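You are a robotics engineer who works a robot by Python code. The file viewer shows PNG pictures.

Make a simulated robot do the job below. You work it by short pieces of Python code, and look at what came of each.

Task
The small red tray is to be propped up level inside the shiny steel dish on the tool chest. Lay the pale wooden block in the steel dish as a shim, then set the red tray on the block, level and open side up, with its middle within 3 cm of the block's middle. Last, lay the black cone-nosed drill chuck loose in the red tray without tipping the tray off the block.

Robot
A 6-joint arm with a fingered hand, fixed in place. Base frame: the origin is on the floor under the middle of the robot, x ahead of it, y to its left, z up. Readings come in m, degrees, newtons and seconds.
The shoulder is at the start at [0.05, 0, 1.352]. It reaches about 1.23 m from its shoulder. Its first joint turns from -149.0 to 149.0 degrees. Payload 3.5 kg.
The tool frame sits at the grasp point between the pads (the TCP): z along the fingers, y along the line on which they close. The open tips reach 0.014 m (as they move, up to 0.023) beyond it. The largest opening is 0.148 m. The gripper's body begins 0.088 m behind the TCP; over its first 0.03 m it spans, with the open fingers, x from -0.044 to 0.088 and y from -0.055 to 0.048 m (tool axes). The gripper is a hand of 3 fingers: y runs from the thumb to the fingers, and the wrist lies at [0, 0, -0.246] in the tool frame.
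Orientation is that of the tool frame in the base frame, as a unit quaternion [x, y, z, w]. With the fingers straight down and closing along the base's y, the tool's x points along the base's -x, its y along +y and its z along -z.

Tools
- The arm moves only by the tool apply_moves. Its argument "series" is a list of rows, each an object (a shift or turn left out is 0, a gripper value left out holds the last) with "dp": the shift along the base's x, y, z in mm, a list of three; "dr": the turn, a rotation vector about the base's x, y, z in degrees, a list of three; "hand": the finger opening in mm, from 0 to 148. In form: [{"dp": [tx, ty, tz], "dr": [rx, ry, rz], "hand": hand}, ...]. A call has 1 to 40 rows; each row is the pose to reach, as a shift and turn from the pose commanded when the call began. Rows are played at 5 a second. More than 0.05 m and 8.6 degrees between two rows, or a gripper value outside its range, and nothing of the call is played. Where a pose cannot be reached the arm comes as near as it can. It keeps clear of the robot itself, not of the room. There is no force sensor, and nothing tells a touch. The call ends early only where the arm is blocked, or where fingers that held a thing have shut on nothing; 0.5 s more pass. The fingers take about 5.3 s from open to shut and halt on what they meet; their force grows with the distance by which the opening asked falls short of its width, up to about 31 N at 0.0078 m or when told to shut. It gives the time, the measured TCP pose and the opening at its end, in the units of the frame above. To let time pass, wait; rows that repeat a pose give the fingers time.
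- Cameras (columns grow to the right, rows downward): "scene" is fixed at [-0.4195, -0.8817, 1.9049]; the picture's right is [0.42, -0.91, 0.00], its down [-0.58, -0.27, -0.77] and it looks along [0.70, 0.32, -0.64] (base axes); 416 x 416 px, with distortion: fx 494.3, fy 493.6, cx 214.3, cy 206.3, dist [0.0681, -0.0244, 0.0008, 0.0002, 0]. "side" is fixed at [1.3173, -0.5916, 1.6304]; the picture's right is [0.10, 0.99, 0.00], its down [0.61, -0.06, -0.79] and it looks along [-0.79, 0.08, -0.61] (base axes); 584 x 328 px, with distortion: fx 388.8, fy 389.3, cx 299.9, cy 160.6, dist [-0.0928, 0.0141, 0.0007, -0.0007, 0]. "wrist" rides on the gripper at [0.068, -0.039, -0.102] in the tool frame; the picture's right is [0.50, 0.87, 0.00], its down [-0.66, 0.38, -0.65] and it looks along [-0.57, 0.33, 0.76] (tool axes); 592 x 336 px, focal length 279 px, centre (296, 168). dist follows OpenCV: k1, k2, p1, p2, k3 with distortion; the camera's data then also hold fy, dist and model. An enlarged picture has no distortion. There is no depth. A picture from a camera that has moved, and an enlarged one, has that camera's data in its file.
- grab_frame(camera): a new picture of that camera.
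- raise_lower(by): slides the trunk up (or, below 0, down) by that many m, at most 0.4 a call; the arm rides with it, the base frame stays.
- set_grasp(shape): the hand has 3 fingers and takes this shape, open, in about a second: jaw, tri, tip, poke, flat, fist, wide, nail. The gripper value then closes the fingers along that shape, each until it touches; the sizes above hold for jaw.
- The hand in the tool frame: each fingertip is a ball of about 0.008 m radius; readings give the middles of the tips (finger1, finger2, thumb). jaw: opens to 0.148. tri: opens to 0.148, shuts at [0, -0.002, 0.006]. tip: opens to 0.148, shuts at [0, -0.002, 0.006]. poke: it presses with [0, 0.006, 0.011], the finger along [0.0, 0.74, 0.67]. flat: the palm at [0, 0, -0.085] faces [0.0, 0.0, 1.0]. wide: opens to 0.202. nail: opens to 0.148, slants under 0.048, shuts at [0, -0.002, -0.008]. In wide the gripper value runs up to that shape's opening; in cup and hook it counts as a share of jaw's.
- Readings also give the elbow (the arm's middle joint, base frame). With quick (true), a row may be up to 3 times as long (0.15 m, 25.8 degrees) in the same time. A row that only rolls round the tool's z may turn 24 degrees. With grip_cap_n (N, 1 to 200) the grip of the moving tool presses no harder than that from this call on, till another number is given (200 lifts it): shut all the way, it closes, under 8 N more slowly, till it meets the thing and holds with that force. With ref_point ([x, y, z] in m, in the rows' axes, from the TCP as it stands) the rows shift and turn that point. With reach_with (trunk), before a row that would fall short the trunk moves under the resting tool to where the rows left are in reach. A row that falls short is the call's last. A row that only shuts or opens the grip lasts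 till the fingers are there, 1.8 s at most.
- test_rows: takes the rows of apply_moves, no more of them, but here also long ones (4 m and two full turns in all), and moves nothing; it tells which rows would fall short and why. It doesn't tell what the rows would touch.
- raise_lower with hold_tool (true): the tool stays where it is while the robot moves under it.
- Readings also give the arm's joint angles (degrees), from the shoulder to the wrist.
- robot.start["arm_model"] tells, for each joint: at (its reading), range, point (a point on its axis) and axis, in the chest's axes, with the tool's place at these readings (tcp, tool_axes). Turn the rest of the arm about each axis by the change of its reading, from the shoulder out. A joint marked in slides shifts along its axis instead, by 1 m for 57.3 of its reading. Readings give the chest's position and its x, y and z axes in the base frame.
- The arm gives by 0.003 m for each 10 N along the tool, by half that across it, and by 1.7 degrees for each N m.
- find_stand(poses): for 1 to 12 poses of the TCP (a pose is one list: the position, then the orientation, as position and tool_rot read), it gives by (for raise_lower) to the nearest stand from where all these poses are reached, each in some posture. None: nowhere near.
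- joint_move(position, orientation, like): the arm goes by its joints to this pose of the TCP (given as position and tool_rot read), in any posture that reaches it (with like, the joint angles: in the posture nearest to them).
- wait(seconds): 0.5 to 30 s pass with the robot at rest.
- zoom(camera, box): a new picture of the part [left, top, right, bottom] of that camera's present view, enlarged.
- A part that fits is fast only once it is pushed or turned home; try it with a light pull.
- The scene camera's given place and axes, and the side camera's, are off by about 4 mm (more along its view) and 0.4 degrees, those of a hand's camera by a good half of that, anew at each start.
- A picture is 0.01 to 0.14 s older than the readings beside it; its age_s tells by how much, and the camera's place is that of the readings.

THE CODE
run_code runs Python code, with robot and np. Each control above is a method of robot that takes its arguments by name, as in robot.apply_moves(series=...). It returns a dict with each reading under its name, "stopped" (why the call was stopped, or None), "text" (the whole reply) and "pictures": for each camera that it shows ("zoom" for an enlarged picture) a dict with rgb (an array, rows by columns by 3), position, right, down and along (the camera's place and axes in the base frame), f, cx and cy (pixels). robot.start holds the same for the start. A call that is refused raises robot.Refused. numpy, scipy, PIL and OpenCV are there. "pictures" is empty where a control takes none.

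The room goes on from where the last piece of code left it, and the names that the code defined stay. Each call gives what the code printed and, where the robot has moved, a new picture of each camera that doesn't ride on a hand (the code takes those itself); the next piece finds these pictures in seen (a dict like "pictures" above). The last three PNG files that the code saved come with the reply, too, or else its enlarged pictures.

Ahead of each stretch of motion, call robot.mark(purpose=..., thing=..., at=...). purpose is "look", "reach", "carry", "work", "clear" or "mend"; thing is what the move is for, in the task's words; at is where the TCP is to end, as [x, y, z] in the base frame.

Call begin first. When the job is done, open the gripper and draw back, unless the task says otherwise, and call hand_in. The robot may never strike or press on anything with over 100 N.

Request:
begin()

```text
The code runs in /workdir/runs/start0.
clock: 0.0
position: [0.7049, -0.2026, 1.1054]
tool_rot: [0.0, 1.0, 0.0, 0.0]
width: 0.1478
shape: jaw
fingertips: [[0.0712, 0.0414, 0.0059], [-0.0709, 0.0418, 0.0068], [-0.0001, -0.082, 0.0053]]
joint angles: [17.1, 0.0, 6.7, 7.5, 0.0, -90.0, -107.1]
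elbow: [0.6106, -0.1744, 1.3504]
trunk travel left (down, up): [-0.867, 0.103]
chest position: [-0.0001, 0.0005, 1.3518]
chest axes: [[1.0, -0.0004, 0.0], [0.0004, 1.0, 0.0], [0.0, 0.0, 1.0]]
at 0 s; pictures: scene, side
```

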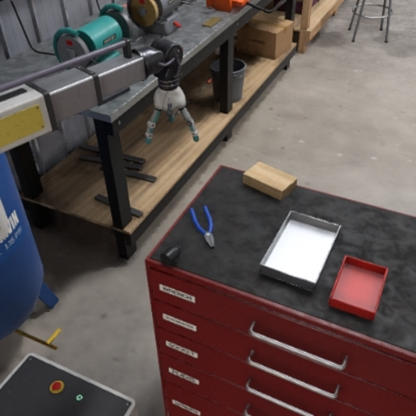

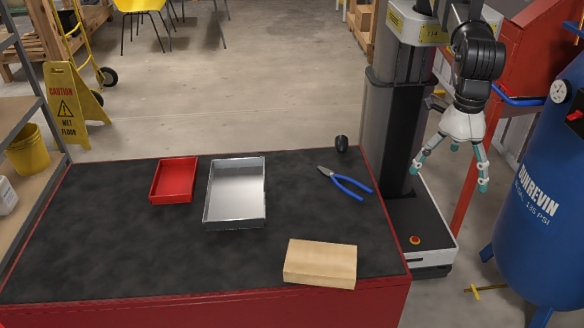

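```python
import json
print({k:(v if k not in('pictures',) else None) for k,v in robot.start.items()})
for k,p in robot.start['pictures'].items():
    print(k,{a:b for a,b in p.items() if a!='rgb'})
z1=robot.zoom(camera='side',box=[130,120,410,300])
z2=robot.zoom(camera='scene',box=[140,130,410,400])
print({a:b for a,b in z1['pictures']['zoom'].items() if a!='rgb'}, z1['pictures']['zoom']['rgb'].shape)
```

```text
{'stopped': None, 'text': 'clock: 0.0\nposition: [0.7049, -0.2026, 1.1054]\ntool_rot: [0.0, 1.0, 0.0, 0.0]\nwidth: 0.1478\nshape: jaw\nfingertips: [[0.0712, 0.0414, 0.0059], [-0.0709, 0.0418, 0.0068], [-0.0001, -0.082, 0.0053]]\njoint angles: [17.1, 0.0, 6.7, 7.5, 0.0, -90.0, -107.1]\nelbow: [0.6106, -0.1744, 1.3504]\ntrunk travel left (down, up): [-0.867, 0.103]\nchest position: [-0.0001, 0.0005, 1.3518]\nchest axes: [[1.0, -0.0004, 0.0], [0.0004, 1.0, 0.0], [0.0, 0.0, 1.0]]', 'clock': 0.0, 'position': [0.7049, -0.2026, 1.1054], 'tool_rot': [0.0, 1.0, 0.0, 0.0], 'width': 0.1478, 'shape': 'jaw', 'fingertips': [[0.0712, 0.0414, 0.0059], [-0.0709, 0.0418, 0.0068], [-0.0001, -0.082, 0.0053]], 'joint angles': [17.1, 0.0, 6.7, 7.5, 0.0, -90.0, -107.1], 'elbow': [0.6106, -0.1744, 1.3504], 'trunk travel left (down, up)': [-0.867, 0.103], 'chest position': [-0.0001, 0.0005, 1.3518], 'chest axes': [[1.0, -0.0004, 0.0], [0.0004, 1.0, 0.0], [0.0, 0.0, 1.0]], 'pictures': None, 'arm_model': {'at': [17.13, 0.0, 6.65, 7.48, 0.0, -90.0, -107.11], 'range': [[-147.0, 147.0], [0.0, 0.0], [0.0, 16.0], [0.0, 16.0], [-164.0, 164.0], [-115.0, 115.0], [-172.0, 172.0]], 'point': [[0.05, 0.0, -0.1099], [0.05, 0.0, 0.0001], [0.4667, -0.1285, 0.0001], [0.6106, -0.1728, 0.0001], [0.6106, -0.1728, 0.0001], [0.7062, -0.2022, 0.0001], [0.7062, -0.2022, -0.0649]], 'axis': [[0.0, 0.0, -1.0], [0.0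, 0.0, 0.0], [0.9557, -0.2945, 0.0], [0.9557, -0.2945, 0.0], [0.9557, -0.2945, 0.0], [-0.2945, -0.9557, 0.0001], [0.0, -0.0001, -1.0]], 'slides': [False, False, True, True, False, False, False], 'tcp': [0.7062, -0.2023, -0.2456], 'tool_axes': [[-1.0, 0.0004, 0.0], [0.0004, 1.0, -0.0001], [0.0, -0.0001, -1.0]]}}
scene {'position': array([-0.4195, -0.8817,  1.9049]), 'right': array([ 0.4186, -0.9082,  0.    ]), 'down': array([-0.5799, -0.2673, -0.7696]), 'along': array([ 0.6989,  0.3221, -0.6386]), 'f': 494.3, 'cx': 214.3, 'cy': 206.3, 'fy': 493.6, 'dist': array([ 0.0681, -0.0244,  0.0008,  0.0002,  0.    ]), 'model': 'radial', 'age_s': 0.046}
wrist {'position': array([ 0.6392, -0.2403,  1.2088]), 'right': array([-4.992e-01,  8.665e-01, -3.000e-04]), 'down': array([0.6554, 0.3778, 0.654 ]), 'along': array([ 0.5668,  0.3263, -0.7565]), 'f': 278.7, 'cx': 296.0, 'cy': 168.0, 'age_s': 0.024}
side {'position': array([ 1.3173, -0.5916,  1.6304]), 'right': array([0.1016, 0.9948, 0.    ]), 'down': array([ 0.6087, -0.0622, -0.791 ]), 'along': array([-0.7869,  0.0804, -0.6118]), 'f': 388.8, 'cx': 299.9, 'cy': 160.6, 'fy': 389.3, 'dist': array([-0.0928,  0.0141,  0.0007, -0.0007,  0.    ]), 'model': 'radial', 'age_s': 0.089}
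{'position': array([ 1.3173, -0.5916,  1.6304]), 'right': array([0.1016, 0.9948, 0.    ]), 'down': array([ 0.6087, -0.0622, -0.791 ]), 'along': array([-0.7869,  0.0804, -0.6118]), 'f': 689.4, 'cx': 347.3, 'cy': 73.2, 'age_s': 0.089} (327, 584, 3)
at 0 s; pictures: 002_zoom.png, 003_zoom.png
```

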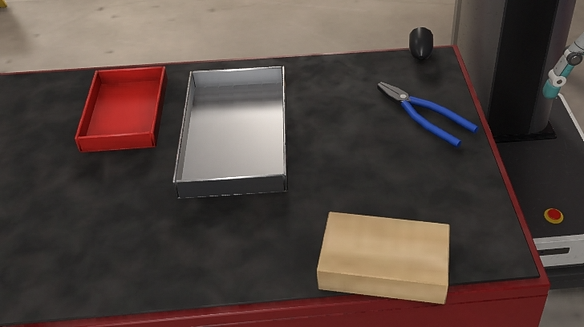

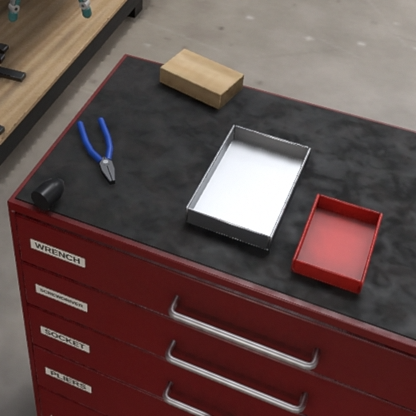

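```python
from PIL import Image, ImageDraw
import cv2
Z={}
def zm(name,cam,box,scale=2,grid=False):
    p=robot.zoom(camera=cam,box=box)['pictures']['zoom']
    p=dict(p)
    im=Image.fromarray(p['rgb']).resize((p['rgb'].shape[1]*scale,p['rgb'].shape[0]*scale),Image.BICUBIC)
    p['rgb']=np.array(im); p['f']*=scale; p['cx']=(p['cx']+.5)*scale-.5; p['cy']=(p['cy']+.5)*scale-.5
    Z[name]=p
    im.save(name+'.png')
    print(name,im.size,p['f'],p['cx'],p['cy'])
    return p
def ray(p,u,v):
    if isinstance(p,str): p=Z[p]
    if 'dist' in p:
        K=np.array([[p['f'],0,p['cx']],[0,p.get('fy',p['f']),p['cy']],[0,0,1]])
        x,y=cv2.undistortPoints(np.array([[[u,v]]],float),K,np.array(p['dist']))[0,0]
    else:
        x=(u-p['cx'])/p['f']; y=(v-p['cy'])/p['f']
    d=np.array(p['along'])+x*np.array(p['right'])+y*np.array(p['down'])
    return np.array(p['position']),d/np.linalg.norm(d)
def onz(p,u,v,z):
    o,d=ray(p,u,v); return o+d*(z-o[2])/d[2]
def tri(*obs):
    A=np.zeros((3,3));b=np.zeros(3);rs=[]
    for p,u,v in obs:
        o,d=ray(p,u,v);M=np.eye(3)-np.outer(d,d);A+=M;b+=M@o;rs.append((o,M))
    x=np.linalg.solve(A,b)
    return x,[round(float(np.linalg.norm(M@(x-o))),4) for o,M in rs]
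def proj(p,X):
    if isinstance(p,str): p=Z[p]
    X=np.atleast_2d(X)-np.array(p['position'])
    c=np.stack([X@p['right'],X@p['down'],X@p['along']],1)
    if 'dist' in p:
        K=np.array([[p['f'],0,p['cx']],[0,p.get('fy',p['f']),p['cy']],[0,0,1]])
        return cv2.projectPoints(c,np.zeros(3),np.zeros(3),K,np.array(p['dist']))[0][:,0]
    return np.stack([c[:,0]/c[:,2]*p['f']+p['cx'],c[:,1]/c[:,2]*p['f']+p['cy']],1)
np.set_printoptions(precision=4,suppress=True)
zm('b_side','side',[265,225,385,295]);zm('b_scene','scene',[230,145,305,220]);
Image.fromarray(robot.start['pictures']['wrist']['rgb']).save('w0.png')
```

```text
b_side (1168, 654) 3545.2 350.9 -587.9
b_scene (832, 832) 5481.2 -172.3 679.9
at 0 s; pictures: b_side.png, b_scene.png, w0.png
```

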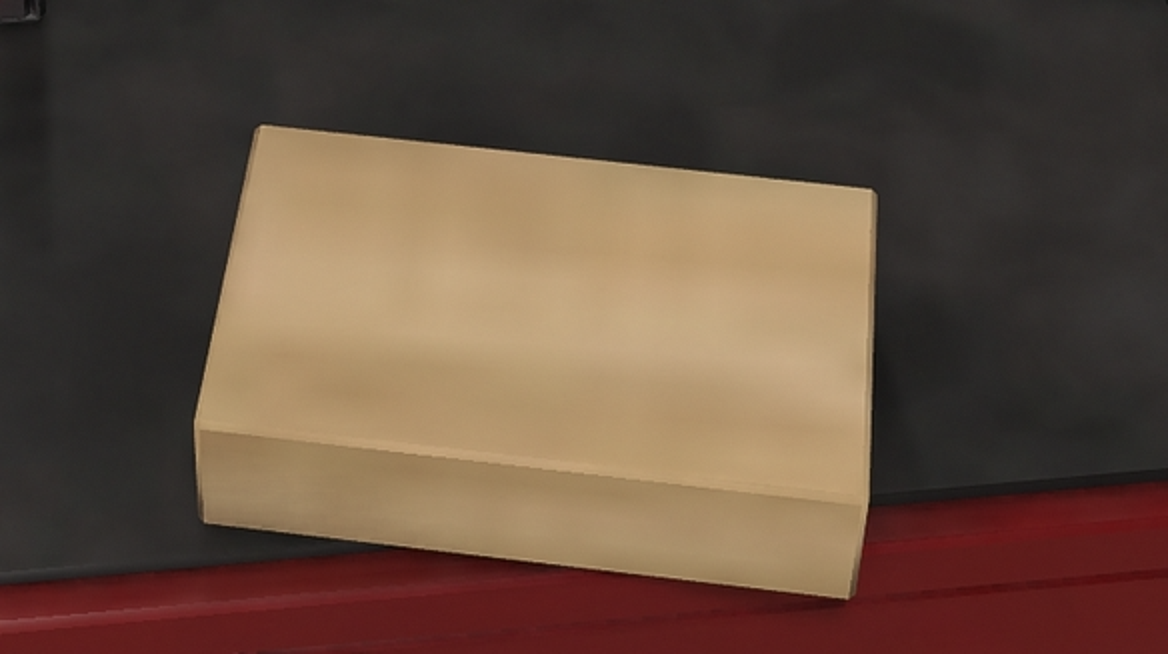

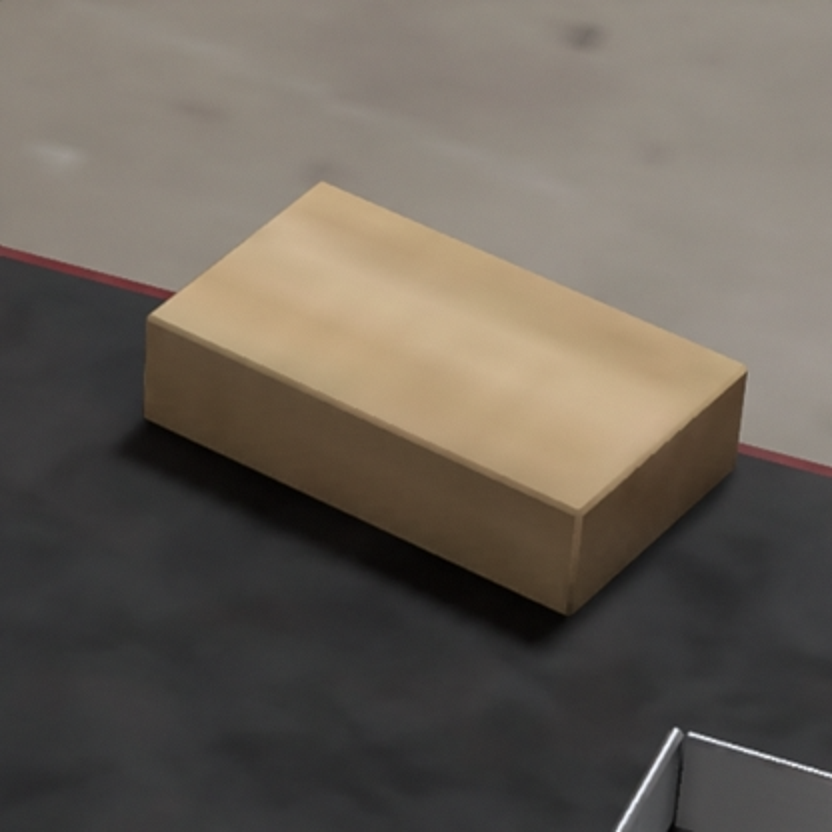

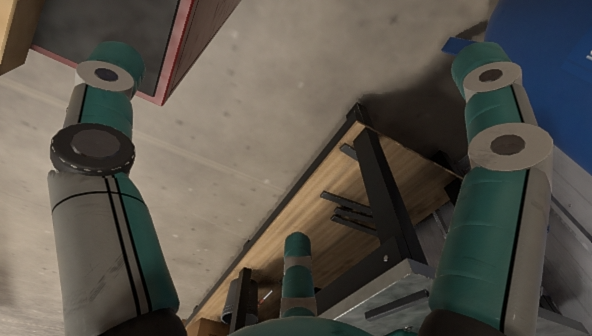

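```python
BL=[]
for s,c in [((259,124),(581,514)),((877,189),(147,318)),((868,503),(323,180)),((195,426),(747,370))]:
    x,e=tri(('b_side',*s),('b_scene',*c));print(x,e);BL.append(x)
BL=np.array(BL);print([np.linalg.norm(BL[i]-BL[(i+1)%4]) for i in range(4)],BL.mean(0))
print(tri(('b_side',202,523),('b_scene',736,468)))
zm('d_side','side',[160,148,310,238]);zm('d_scene','scene',[252,200,348,296]);
```

```text
[ 0.7514 -0.5633  0.9745] [0.0076, 0.0076]
[ 0.7873 -0.4201  0.9754] [0.0072, 0.0072]
[ 0.8725 -0.4416  0.9765] [0.0076, 0.0076]
[ 0.8354 -0.5845  0.9738] [0.0078, 0.0078]
[np.float64(0.1475635008848453), np.float64(0.08788711502281371), np.float64(0.14766678372823863), np.float64(0.08661718907486546)] [ 0.8117 -0.5024  0.975 ]
(array([ 0.8358, -0.5844,  0.9384]), [0.0083, 0.0083])
d_side (1168, 654) 2790.0 1057.5 92.1
d_scene (832, 832) 4289.6 -324.1 54.9
at 0 s; pictures: d_side.png, d_scene.png
```

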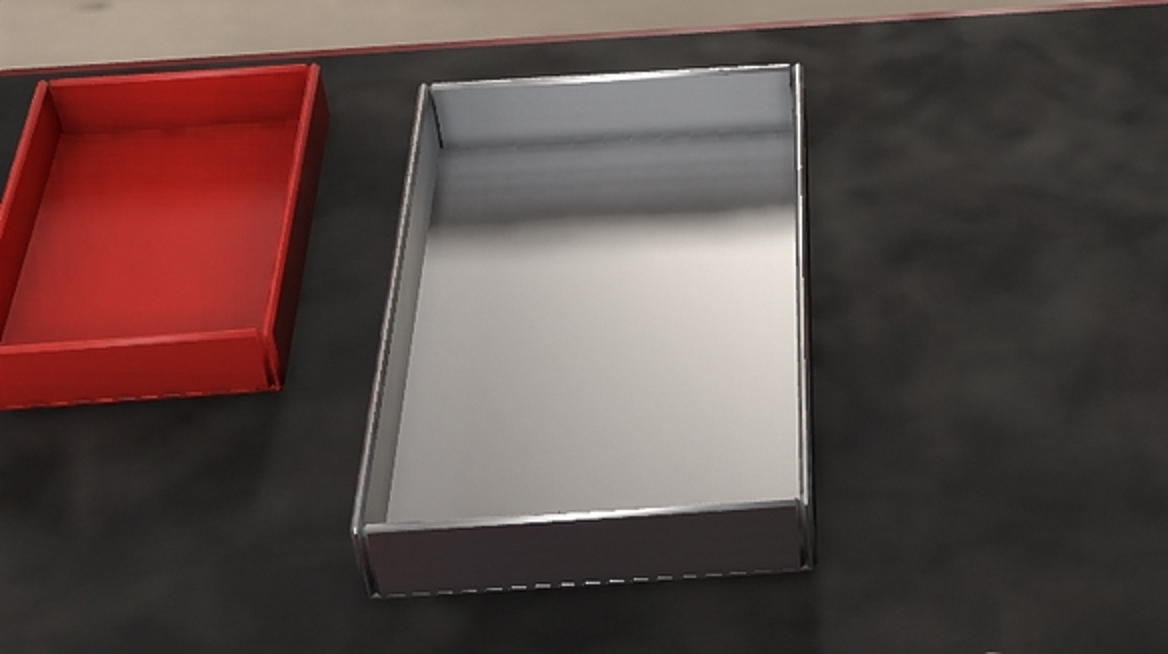

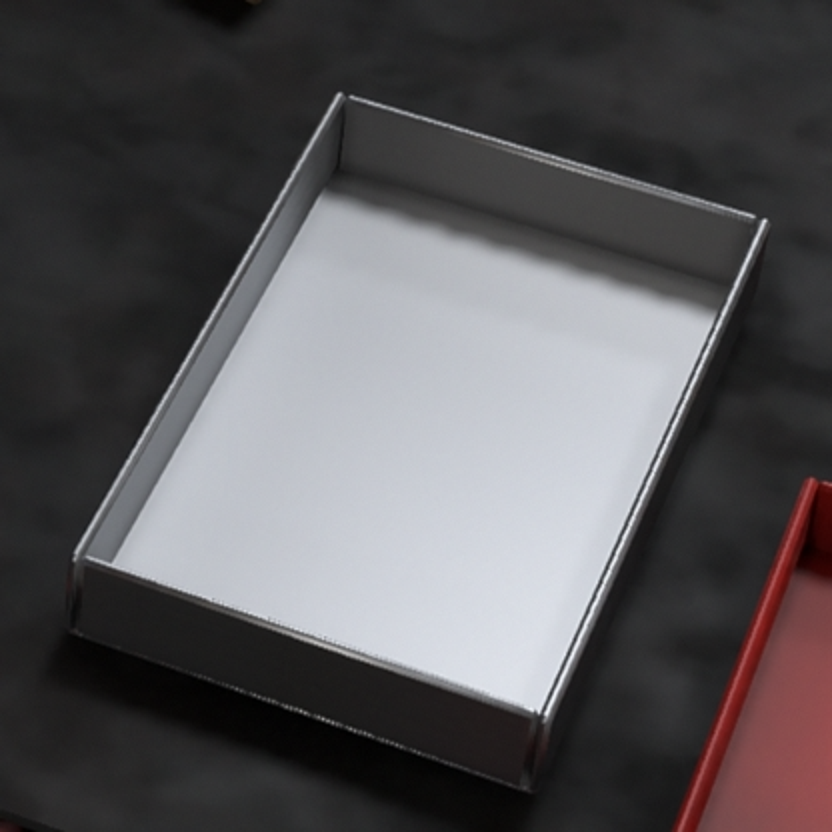

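```python
zm('t_side','side',[120,150,230,212]);zm('t_scene','scene',[320,248,398,326]);
```

```text
t_side (1168, 654) 4001.2 1889.7 113.9
t_scene (832, 832) 5291.0 -1119.1 -441.5
at 0 s; pictures: t_side.png, t_scene.png
```

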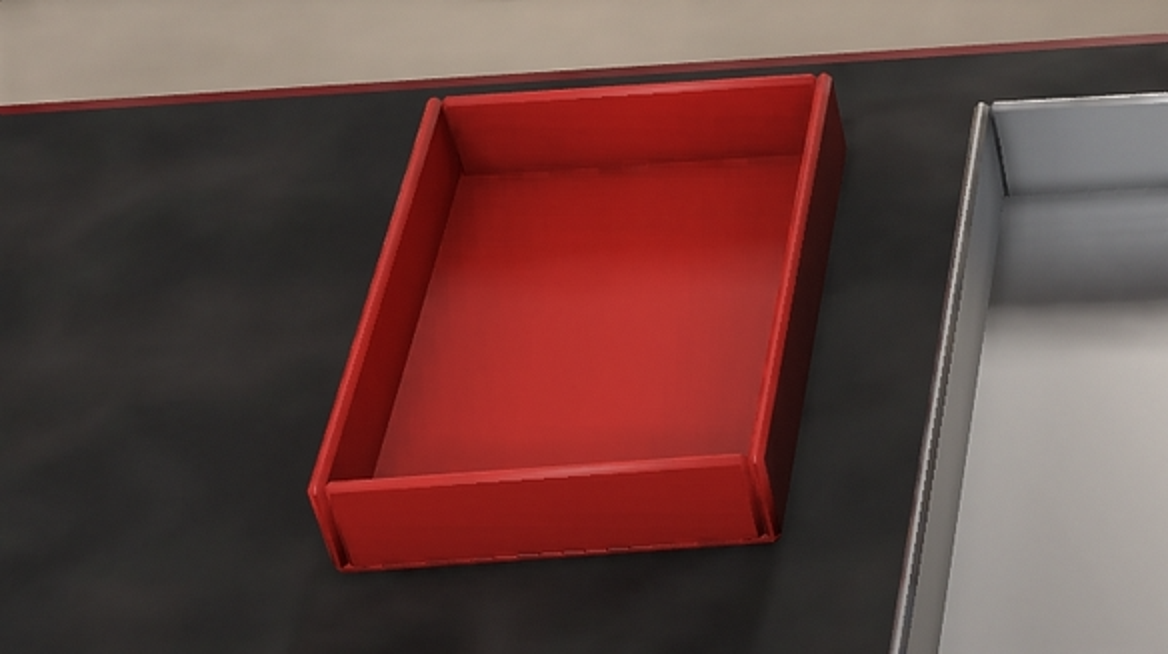

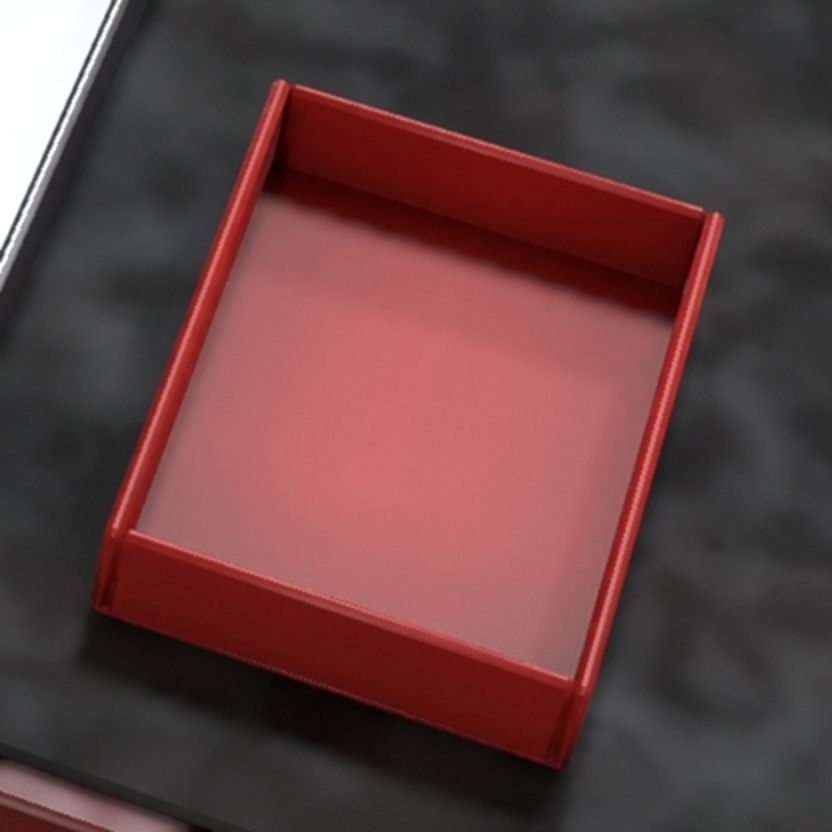

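```python
zm('c_side','side',[305,124,377,164]);zm('c_scene','scene',[145,232,195,282]);
```

```text
c_side (1168, 654) 6271.6 -81.3 596.7
c_scene (832, 832) 8221.8 1152.5 -426.5
at 0 s; pictures: c_side.png, c_scene.png
```

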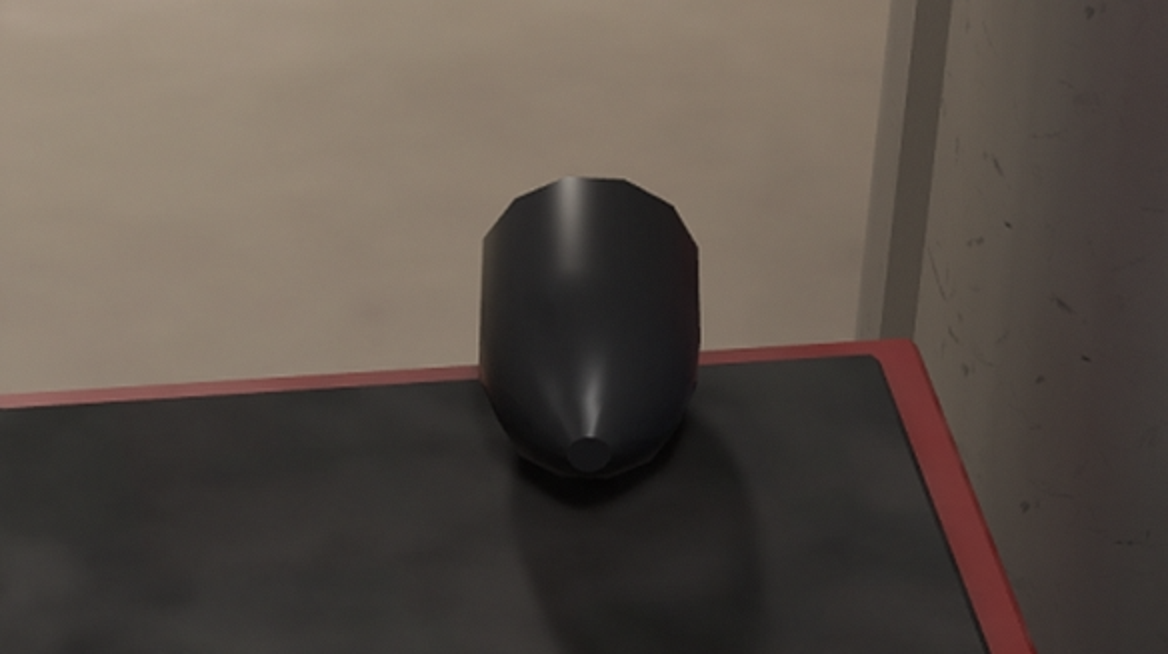

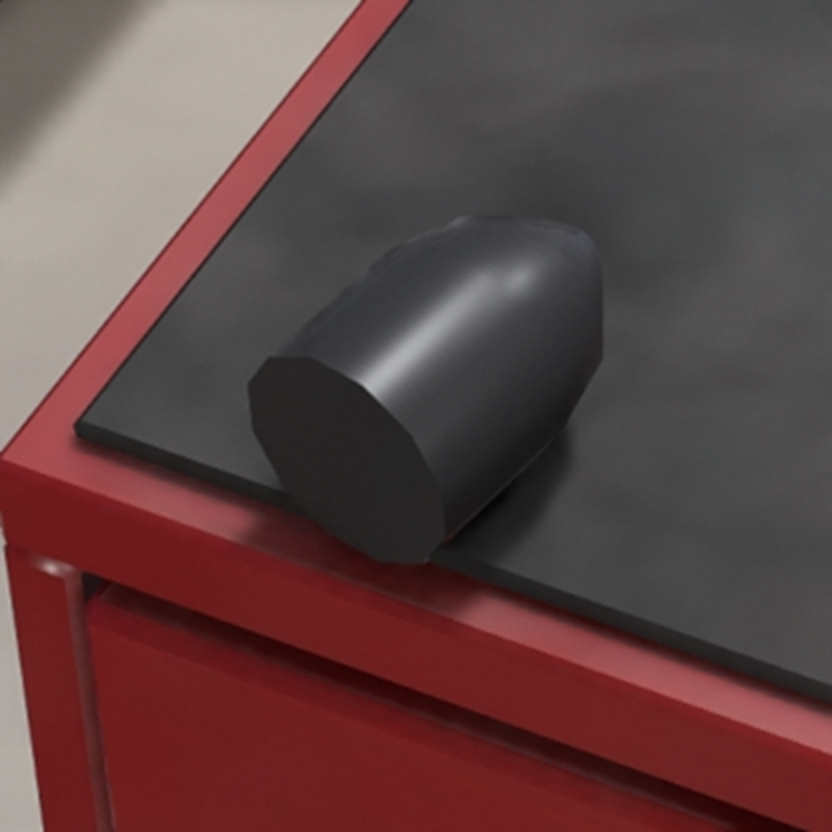

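```python
zm('h_side','side',[380,110,540,200]);zm('h_scene','scene',[135,80,210,155]);
from scipy.spatial.transform import Rotation as R
def tipsw(r):
    return np.array(r['position'])+R.from_quat(r['tool_rot']).apply(np.array(r['fingertips']))
T0=tipsw(robot.start);print(T0)
def over(name,pts,out=None,r=4,col=(255,0,0),lines=None):
    p=Z[name] if isinstance(name,str) else name
    im=Image.fromarray(p['rgb']);d=ImageDraw.Draw(im)
    uv=proj(p,pts)
    for u,v in uv: d.ellipse([u-r,v-r,u+r,v+r],outline=col)
    if lines:
        for a,b in lines: d.line([*uv[a],*uv[b]],fill=col)
    im.save(out or name+'.png');return uv
print(over('h_side',T0),over('h_scene',T0))
```

```text
h_side (1168, 654) 2682.2 -554.9 368.9
h_scene (832, 832) 5493.2 879.5 1401.5
[[ 0.6337 -0.1612  1.0995]
 [ 0.7758 -0.1608  1.0986]
 [ 0.705  -0.2846  1.1001]]
[[517.3066 300.3416]
 [719.6463 588.1135]
 [230.109  458.1999]] [[ 88.4383 721.5415]
 [343.6526 480.5081]
 [616.0264 693.479 ]]
at 0 s; pictures: h_side.png, h_scene.png
```

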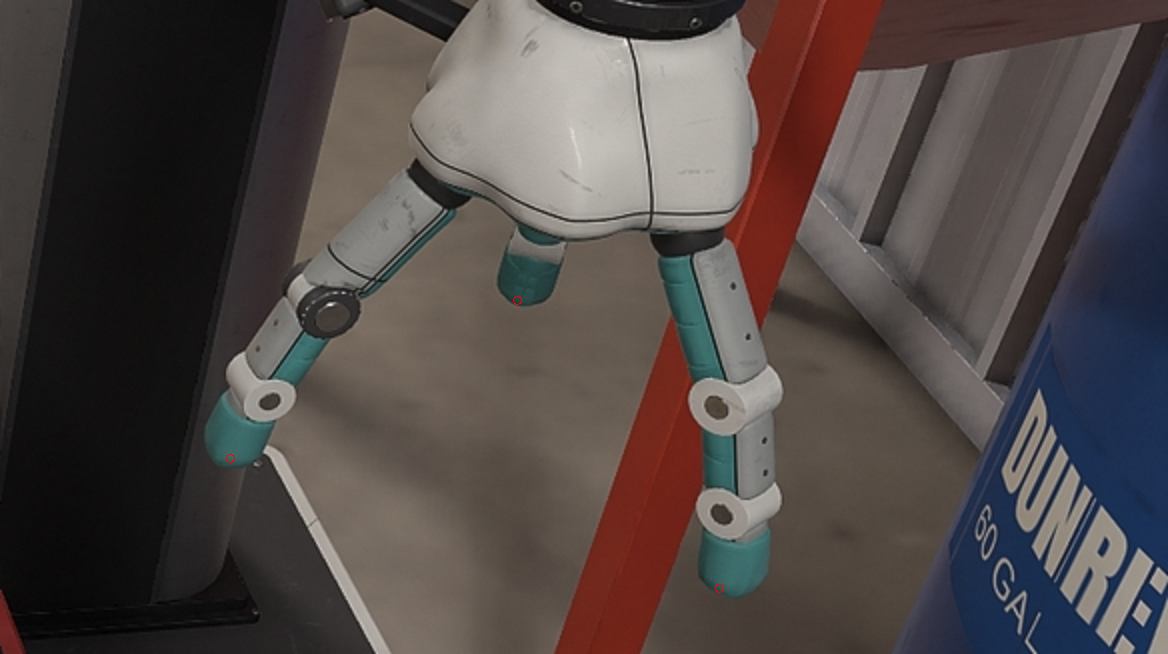

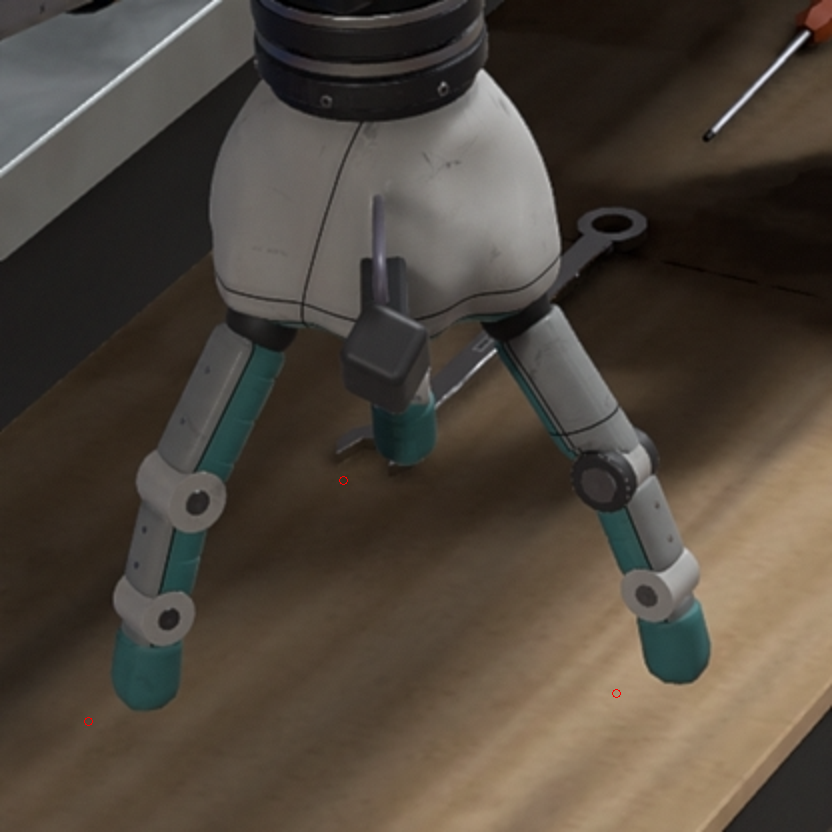

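```python
zm('k_wrist','wrist',[0,0,240,136]);zm('k_side','side',[340,235,440,291]);zm('k_scene','scene',[200,140,260,200]);
```

```text
k_wrist (1184, 672) 1375.2 1460.7 829.3
k_side (1168, 654) 4345.6 -442.1 -833.9
k_scene (832, 832) 6846.0 199.1 919.5
at 0 s; pictures: k_wrist.png, k_side.png, k_scene.png
```

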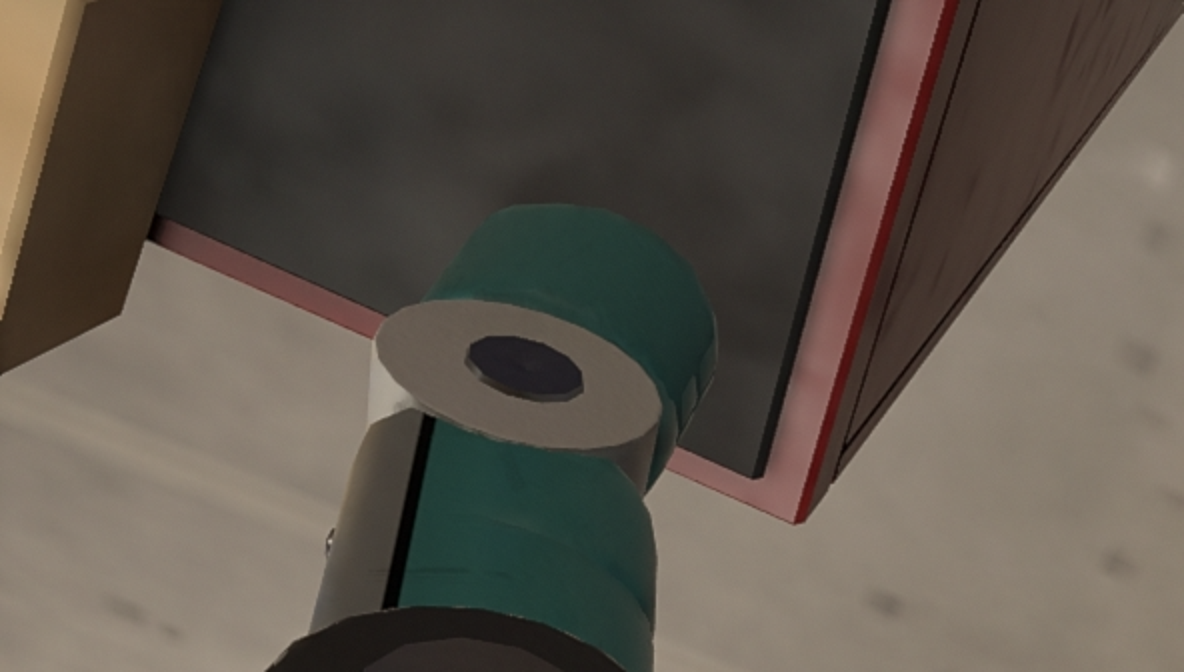

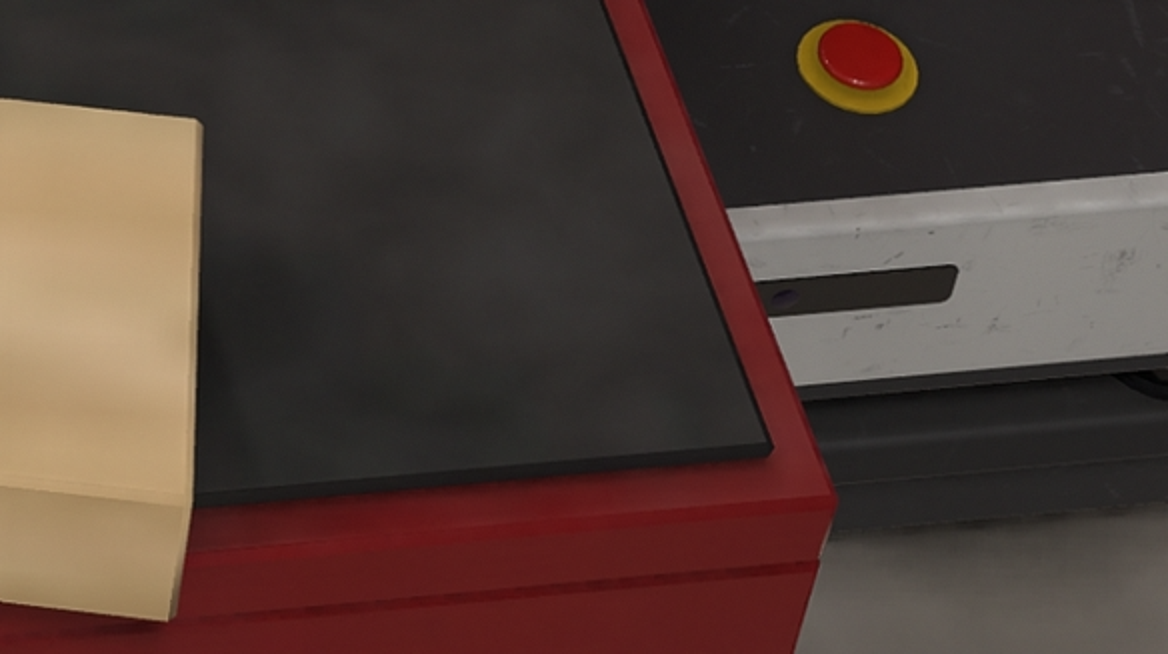

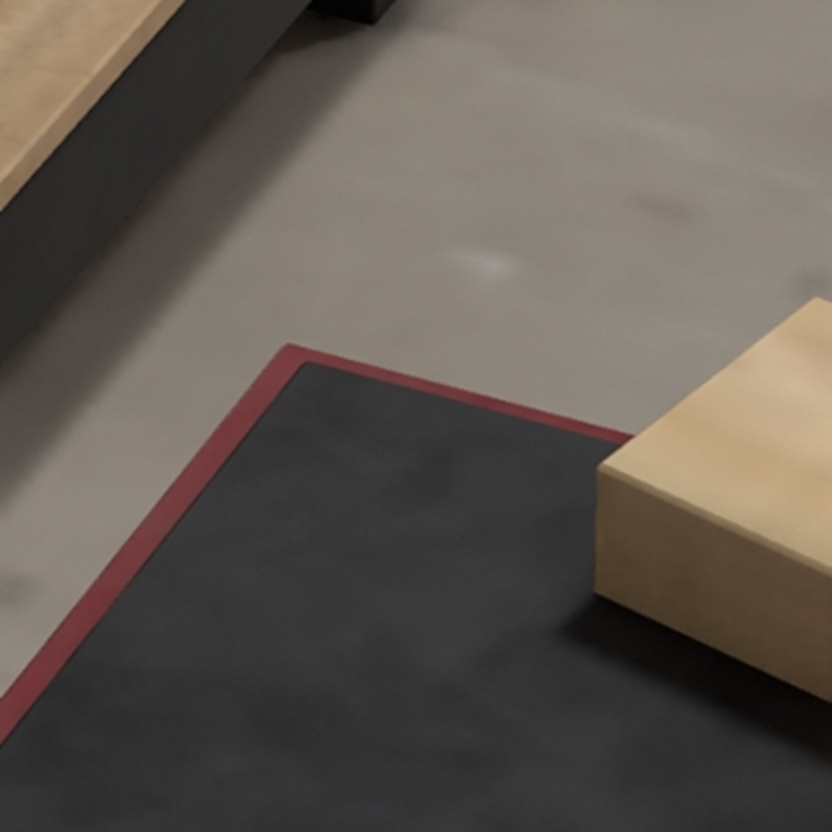

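```python
from scipy.optimize import least_squares
OBS={
'bA':[('b_side',259,124),('b_scene',581,514)],'bB':[('b_side',877,189),('b_scene',147,318)],
'bC':[('b_side',868,503),('b_scene',323,180)],'bD':[('b_side',195,426),('b_scene',747,370)],
'bD0':[('b_side',202,523),('b_scene',736,468)],'bC0':[('b_side',852,600),('k_wrist',122,314)],
'dA':[('d_side',424,85),('d_scene',543,716)],'dB':[('d_side',797,65),('d_scene',79,556)],
'dC':[('d_side',806,499),('d_scene',341,95)],'dD':[('d_side',356,528),('d_scene',765,221)],
'tA':[('t_side',434,101),('t_scene',585,692)],'tB':[('t_side',824,76),('t_scene',117,530)],
'tC':[('t_side',759,456),('t_scene',281,83)],'tD':[('t_side',316,489),('t_scene',716,215)],
'm1':[('c_side',878,355),('c_scene',76,426)],'m2':[('k_side',772,442),('k_scene',305,362),('k_wrist',754,478)],
'r1':[('c_side',914,340),('c_scene',0,457)],'r2':[('k_side',835,494),('k_scene',288,343),('k_wrist',797,523)],
}
KNOWN=[(T0[0],[('h_side',526,278),('h_scene',146,679)]),(T0[1],[('h_side',733,566),('h_scene',404,435)]),(T0[2],[('h_side',236,438),('h_scene',676,652)])]
LEVEL=[['bA','bB','bC','bD'],['dA','dB','dC','dD'],['tA','tB','tC','tD'],['m1','m2','bD0','bC0'],['r1','r2']]
CI={'side':0,'scene':1,'wrist':2}
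def corr(p,c):
    q=dict(p);A=np.stack([p['right'],p['down'],p['along']],1)
    q['position']=np.array(p['position'])+A@c[:3]
    A2=A@R.from_rotvec(c[3:]).as_matrix()
    q['right'],q['down'],q['along']=A2.T
    return q
def bundle():
    global CC,P
    names=list(OBS)
    x0=np.concatenate([np.zeros(18)]+[tri(*OBS[n])[0] for n in names])
    def res(x):
        C=x[:18].reshape(3,6);Q=dict(zip(names,x[18:].reshape(-1,3)));r=[]
        cams={}
        def cam(n):
            if n not in cams: cams[n]=corr(Z[n],C[CI[n.split('_')[1]]])
            return cams[n]
        for n in names:
            for z,u,v in OBS[n]: r+=list((proj(cam(z),Q[n])[0]-[u,v])/2.5)
        for X,ob in KNOWN:
            for z,u,v in ob:
                s=0.0012*Z[z]['f']/np.linalg.norm(X-Z[z]['position'])
                r+=list((proj(cam(z),X)[0]-[u,v])/s)
        for L in LEVEL:
            zz=np.array([Q[n][2] for n in L]);r+=list((zz-zz.mean())/0.0007)
        for i,k in enumerate([1,1,.6]):
            r+=list(C[i]/(k*np.array([.004,.004,.007,.007,.007,.007])))
        return np.array(r)
    s=least_squares(res,x0,x_scale=0.01)
    CC=s.x[:18].reshape(3,6);P=dict(zip(names,s.x[18:].reshape(-1,3)))
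    print('cost',s.cost,len(s.fun),np.abs(s.fun).max());print(CC)
    for n in names: print(n,P[n])
    for k in 'bdt':
        Q=np.array([P[k+a] for a in 'ABCD'])
        print(k,Q.mean(0),[round(float(np.linalg.norm(Q[i]-Q[(i+1)%4])),4) for i in range(4)],[round(float(np.degrees(np.arctan2(*(Q[(i+1)%4]-Q[i])[1::-1]))),1) for i in range(4)])
def C_(n): return corr(Z[n],CC[CI[n.split('_')[1]]])
bundle()
```

```text
cost 9.039812316980246 124 1.505521929936929
[[ 0.0007  0.0051  0.0045 -0.001  -0.0018  0.0029]
 [-0.0005  0.0012  0.0027 -0.0066 -0.0105 -0.0007]
 [-0.0004 -0.0034 -0.0048  0.0035 -0.0018  0.0027]]
bA [ 0.7437 -0.5567  0.9604]
bB [ 0.7787 -0.4121  0.9601]
bC [ 0.8645 -0.4332  0.9603]
bD [ 0.8284 -0.5778  0.9597]
bD0 [ 0.8287 -0.5776  0.9233]
bC0 [ 0.8639 -0.4333  0.923 ]
dA [ 0.4316 -0.7506  0.958 ]
dB [ 0.4342 -0.606   0.958 ]
dC [ 0.6702 -0.6096  0.9579]
dD [ 0.6678 -0.7552  0.958 ]
tA [ 0.4063 -0.9033  0.9522]
tB [ 0.407  -0.7973  0.9526]
tC [ 0.5631 -0.7966  0.9526]
tD [ 0.5636 -0.903   0.9526]
m1 [ 0.3608 -0.3102  0.9224]
m2 [ 0.8369 -0.3113  0.9228]
r1 [ 0.352  -0.3007  0.9189]
r2 [ 0.8469 -0.3016  0.9188]
b [ 0.8038 -0.495   0.9601] [0.1488, 0.0883, 0.149, 0.0872] [76.4, -13.8, -104.0, 166.0]
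d [ 0.5509 -0.6804  0.958 ] [0.1446, 0.236, 0.1456, 0.2362] [89.0, -0.9, -90.9, 178.9]
t [ 0.485  -0.85    0.9525] [0.106, 0.1561, 0.1064, 0.1573] [89.6, 0.2, -89.8, -179.9]
at 0 s; pictures: none, as the robot has not moved
```

```python
def onx(p,u,v,x):
    o,d=ray(p,u,v); return o+d*(x-o[0])/d[0]
for w in (0.009,0.011,0.013):
    print(w,'j1',onx(C_('h_side'),329,315,0.705+w),onx(C_('h_scene'),599,485,0.705-w),'j2',onx(C_('h_side'),270,401,0.705+w),onx(C_('h_scene'),646,595,0.705-w))
def quat(psi): return (R.from_euler('z',psi,degrees=True)*R.from_quat([0,1,0,0])).as_quat()
for ser in ([{'dp':[0,0,-20]},{'dp':[0,0,-40]},{'dp':[0,0,-60]},{'dp':[0,0,-100]},{'dp':[0,0,-150]}],
            [{'dp':[94,-314,-70],'dr':[0,0,-13.8]},{'dp':[94,-314,-150],'dr':[0,0,-13.8]}],
            [{'dp':[94,-314,0],'dr':[0,0,-13.8]}]):
    print(robot.test_rows(series=ser)['text']);print()
print(robot.find_stand(poses=[[0.8,-0.517,0.955,*quat(-13.8)],[0.53,-0.68,0.96,*quat(-91)],[0.47,-0.85,0.95,*quat(-90)],[0.385,-0.36,0.955,*quat(-100)]])['text'])
print(robot.find_stand(poses=[[0.8,-0.517,0.955,*quat(-13.8)],[0.53,-0.68,1.04,*quat(-91)]])['text'])
```

```text
0.009 j1 [ 0.714  -0.2696  1.1526] [ 0.696  -0.2682  1.1523] j2 [ 0.714  -0.2815  1.1213] [ 0.696  -0.2811  1.1218]
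0.011 j1 [ 0.716  -0.2706  1.1541] [ 0.694  -0.2693  1.1537] j2 [ 0.716  -0.2825  1.123 ] [ 0.694  -0.2821  1.1232]
0.013 j1 [ 0.718  -0.2717  1.1557] [ 0.692  -0.2704  1.155 ] j2 [ 0.718  -0.2835  1.1246] [ 0.692  -0.2832  1.1246]
would fall short: row 1, 2, 3, 4, 5 (row 1: the arm can't take that pose from this posture; short by 0.02 m and 0.0 degrees; the last pose is in reach with the trunk moved by -0.15 m; with reach_with the robot looks for a place from which the rows are in reach)
fingertips at the last pose, as now bent (base frame): [[0.635, -0.161, 0.95], [0.777, -0.161, 0.95], [0.706, -0.284, 0.95]]

would fall short: row 1, 2 (row 1: the arm can't take that pose from this posture; short by 0.323 m and 13.0 degrees; the last pose is in reach with the trunk moved by -0.15 m; with reach_with the robot looks for a place from which the rows are in reach)
fingertips at the last pose, as now bent (base frame): [[0.741, -0.459, 0.95], [0.879, -0.493, 0.95], [0.781, -0.596, 0.95]]

every row is in reach
fingertips at the last pose, as now bent (base frame): [[0.741, -0.459, 1.1], [0.879, -0.493, 1.1], [0.781, -0.596, 1.1]]

by: None
by: None
at 0 s; pictures: scene, side
```

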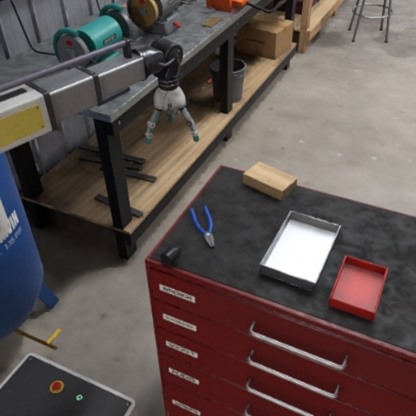

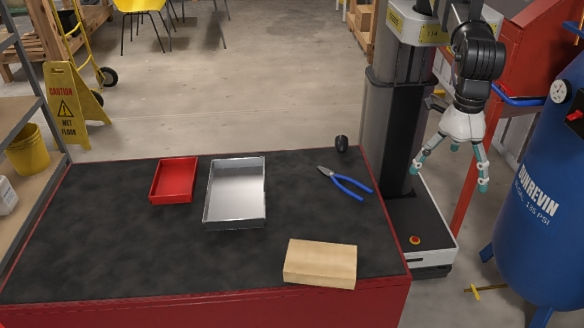

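```python
cur=robot.start
def yaw(r):
    M=(R.from_quat(r['tool_rot'])*R.from_quat([0,1,0,0]).inv())
    return M.as_euler('zyx',degrees=True)
def show(r):
    print('t',r['clock'],'pos',r['position'],'ypr',yaw(r),'w',r['width'],'stopped',r['stopped']);print(' tips',r['fingertips'],'q',r['joint angles'])
CMD=np.array([0.7055,-0.2025,0.0])
def plan(x,y,psi,hand=None,v=0.04,w=7.5,nmin=1):
    d=np.array([x,y,psi])-CMD
    n=int(max(np.ceil(1.5*np.hypot(*d[:2])/v),np.ceil(1.5*abs(d[2])/w),nmin))
    rows=[];h0=cur['width']*1000
    for i in range(1,n+1):
        t=i/n;s=t*t*(3-2*t)
        row={'dp':[float(d[0]*s*1000),float(d[1]*s*1000),0.0],'dr':[0.0,0.0,float(d[2]*s)]}
        if hand is not None: row['hand']=float(hand)
        rows.append(row)
    return rows
def go(x,y,psi,hand=None,v=0.04,w=7.5,nmin=1,**kw):
    global cur,CMD
    rows=plan(x,y,psi,hand,v,w,nmin)
    t=robot.test_rows(series=rows)['text']
    if 'every row is in reach' not in t: print(t);raise RuntimeError('short')
    cur=robot.apply_moves(series=rows,**kw);CMD=np.array([x,y,psi],float);show(cur);return cur
def goz(z):
    global cur
    cur=robot.raise_lower(by=float(z-cur['position'][2]));show(cur);return cur
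def dirv(a): return np.array([np.cos(np.radians(a)),np.sin(np.radians(a))])
bc=np.mean([P['b'+a] for a in 'ABCD'],0)
g=bc[:2]+0.0225*dirv(-103.85);print(g)
robot.mark(purpose='reach',thing='pale wooden block',at=[float(g[0]),float(g[1]),0.957])
go(g[0],g[1],-13.85,hand=130)
print(cur['text'])
def wpic(name,scale=2):
    return zm(name,'wrist',[0,0,592,336],scale)
wpic('a_wrist');zm('a_side','side',[240,140,440,253]);zm('a_scene','scene',[225,85,335,195])
T1=tipsw(cur)
print(over(C_('a_side'),T1,'a_side.png'),over(C_('a_scene'),T1,'a_scene.png'))
print(over(C_('a_wrist'),[P['b'+a] for a in 'ABCD'],'a_wrist.png'))
```

```text
[ 0.7984 -0.5168]
t 3.0 pos [0.7983, -0.5166, 1.1054] ypr [-13.7809   0.2412  -0.0862] w 0.1287 stopped None
 tips [[0.0631, 0.0351, 0.0061], [-0.0629, 0.0356, 0.0059], [-0.0003, -0.0733, 0.0056]] q [34.5, 0.0, 13.1, 13.8, -0.3, -90.1, -110.7]
clock: 3.0
position: [0.7983, -0.5166, 1.1054]
tool_rot: [0.12, 0.993, -0.001, -0.002]
width: 0.1287
shape: jaw
fingertips: [[0.0631, 0.0351, 0.0061], [-0.0629, 0.0356, 0.0059], [-0.0003, -0.0733, 0.0056]]
joint angles: [34.5, 0.0, 13.1, 13.8, -0.3, -90.1, -110.7]
elbow: [0.7156, -0.4613, 1.3514]
joints allow a turn about the tool's z of: [280.0, -60.0]
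trunk travel left (down, up): [-0.867, 0.103]
chest position: [-0.0001, 0.0003, 1.3518]
chest axes: [[1.0, 0.0, 0.0], [0.0, 1.0, 0.0002], [0.0, -0.0002, 1.0]]
a_wrist (1184, 672) 557.4 592.5 336.5
a_side (1168, 654) 2218.2 349.5 119.3
a_scene (832, 832) 3746.6 -79.5 917.7
[[537.6429 284.399 ]
 [509.8871 557.9692]
 [200.3429 380.0876]] [[248.0637 462.2215]
 [425.0759 329.5197]
 [574.2009 486.5212]]
[[528.7744 -66.5744]
 [828.5445 134.1677]
 [708.1562 276.1253]
 [445.1792 138.4677]]
at 3 s; pictures: scene, side, a_side.png, a_scene.png, a_wrist.png
```

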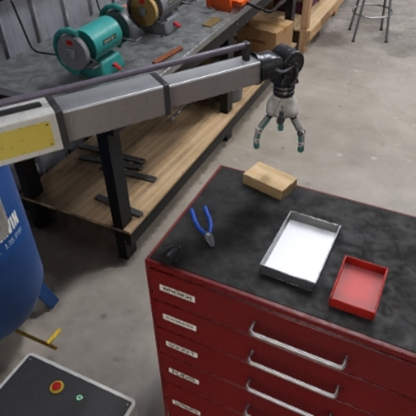

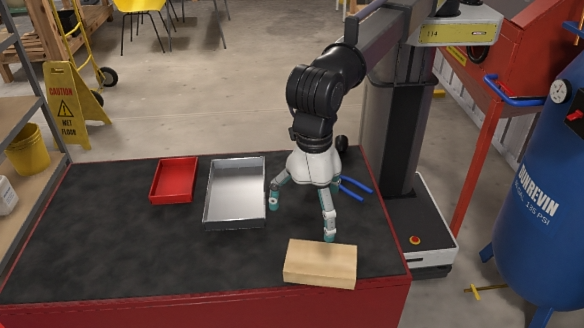

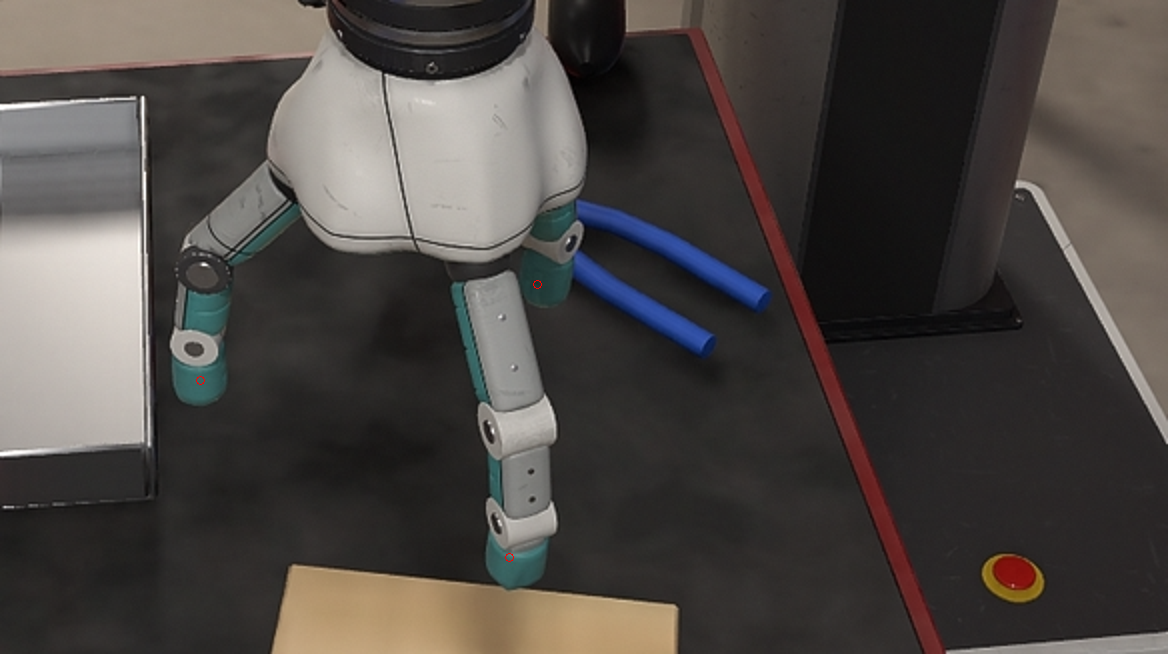

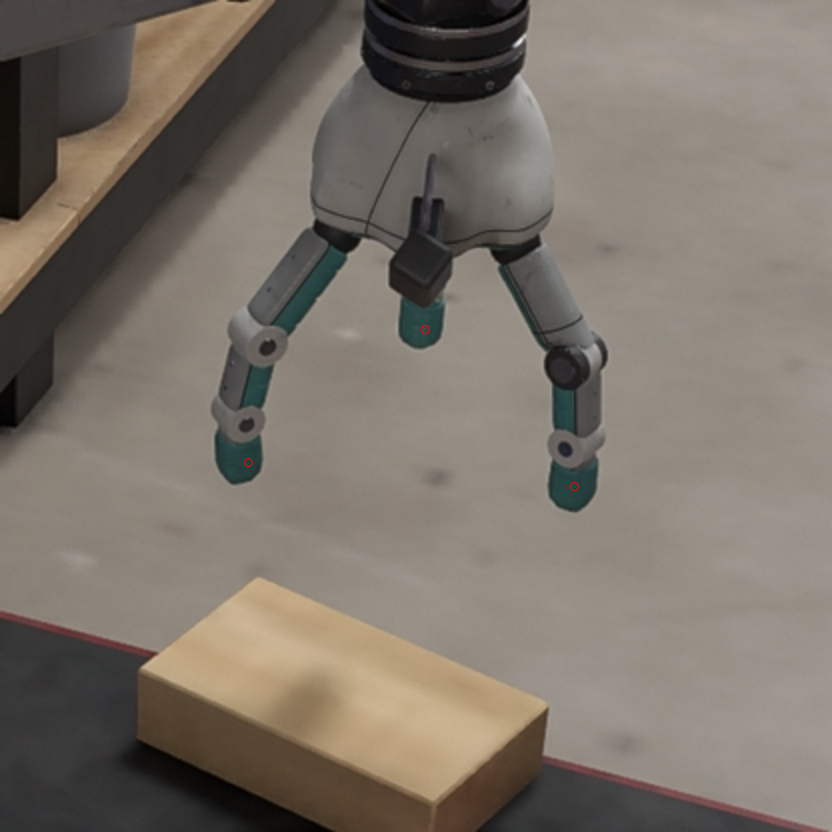

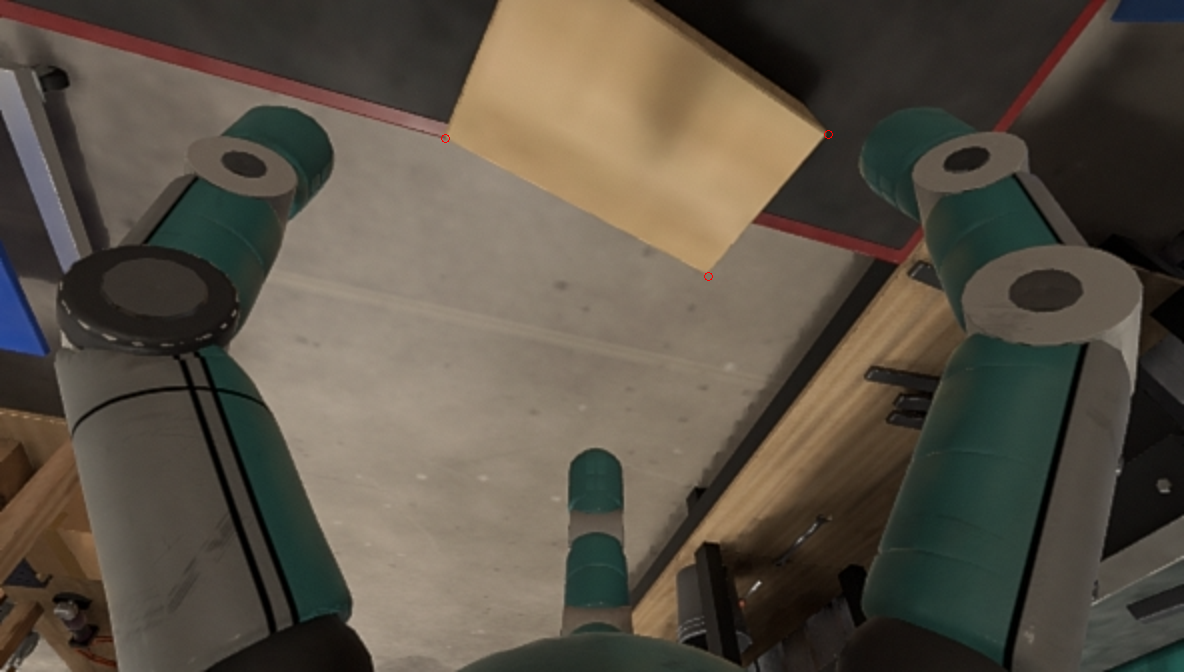

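```python
goz(0.952)
def grip(h,n=1,**kw):
    global cur
    cur=robot.apply_moves(series=[{'hand':float(h)}]*n,**kw);show(cur);return cur
grip(0,grip_cap_n=15)
wpic('a_wrist');zm('a_side','side',[240,185,440,298]);zm('a_scene','scene',[220,115,320,215]);
```

```text
t 5.3 pos [0.7988, -0.5159, 0.9531] ypr [-13.7809   0.2412  -0.0862] w 0.1287 stopped None
 tips [[0.0631, 0.0351, 0.0061], [-0.0629, 0.0356, 0.0059], [-0.0003, -0.0733, 0.0056]] q [34.5, 0.0, 13.1, 13.8, -0.3, -90.0, -110.7]
t 7.4 pos [0.7991, -0.5167, 0.9526] ypr [-13.7807   0.255   -0.2   ] w 0.0975 stopped None
 tips [[0.0492, 0.0266, 0.0063], [-0.0506, 0.0273, 0.0063], [-0.0008, -0.0581, 0.0059]] q [34.5, 0.0, 13.1, 13.8, -0.3, -90.0, -110.7]
a_wrist (1184, 672) 557.4 592.5 336.5
a_side (1168, 654) 2192.8 350.3 -137.3
a_scene (832, 832) 4110.8 -45.7 759.5
at 7 s; pictures: scene, side, a_wrist.png, a_side.png, a_scene.png
```

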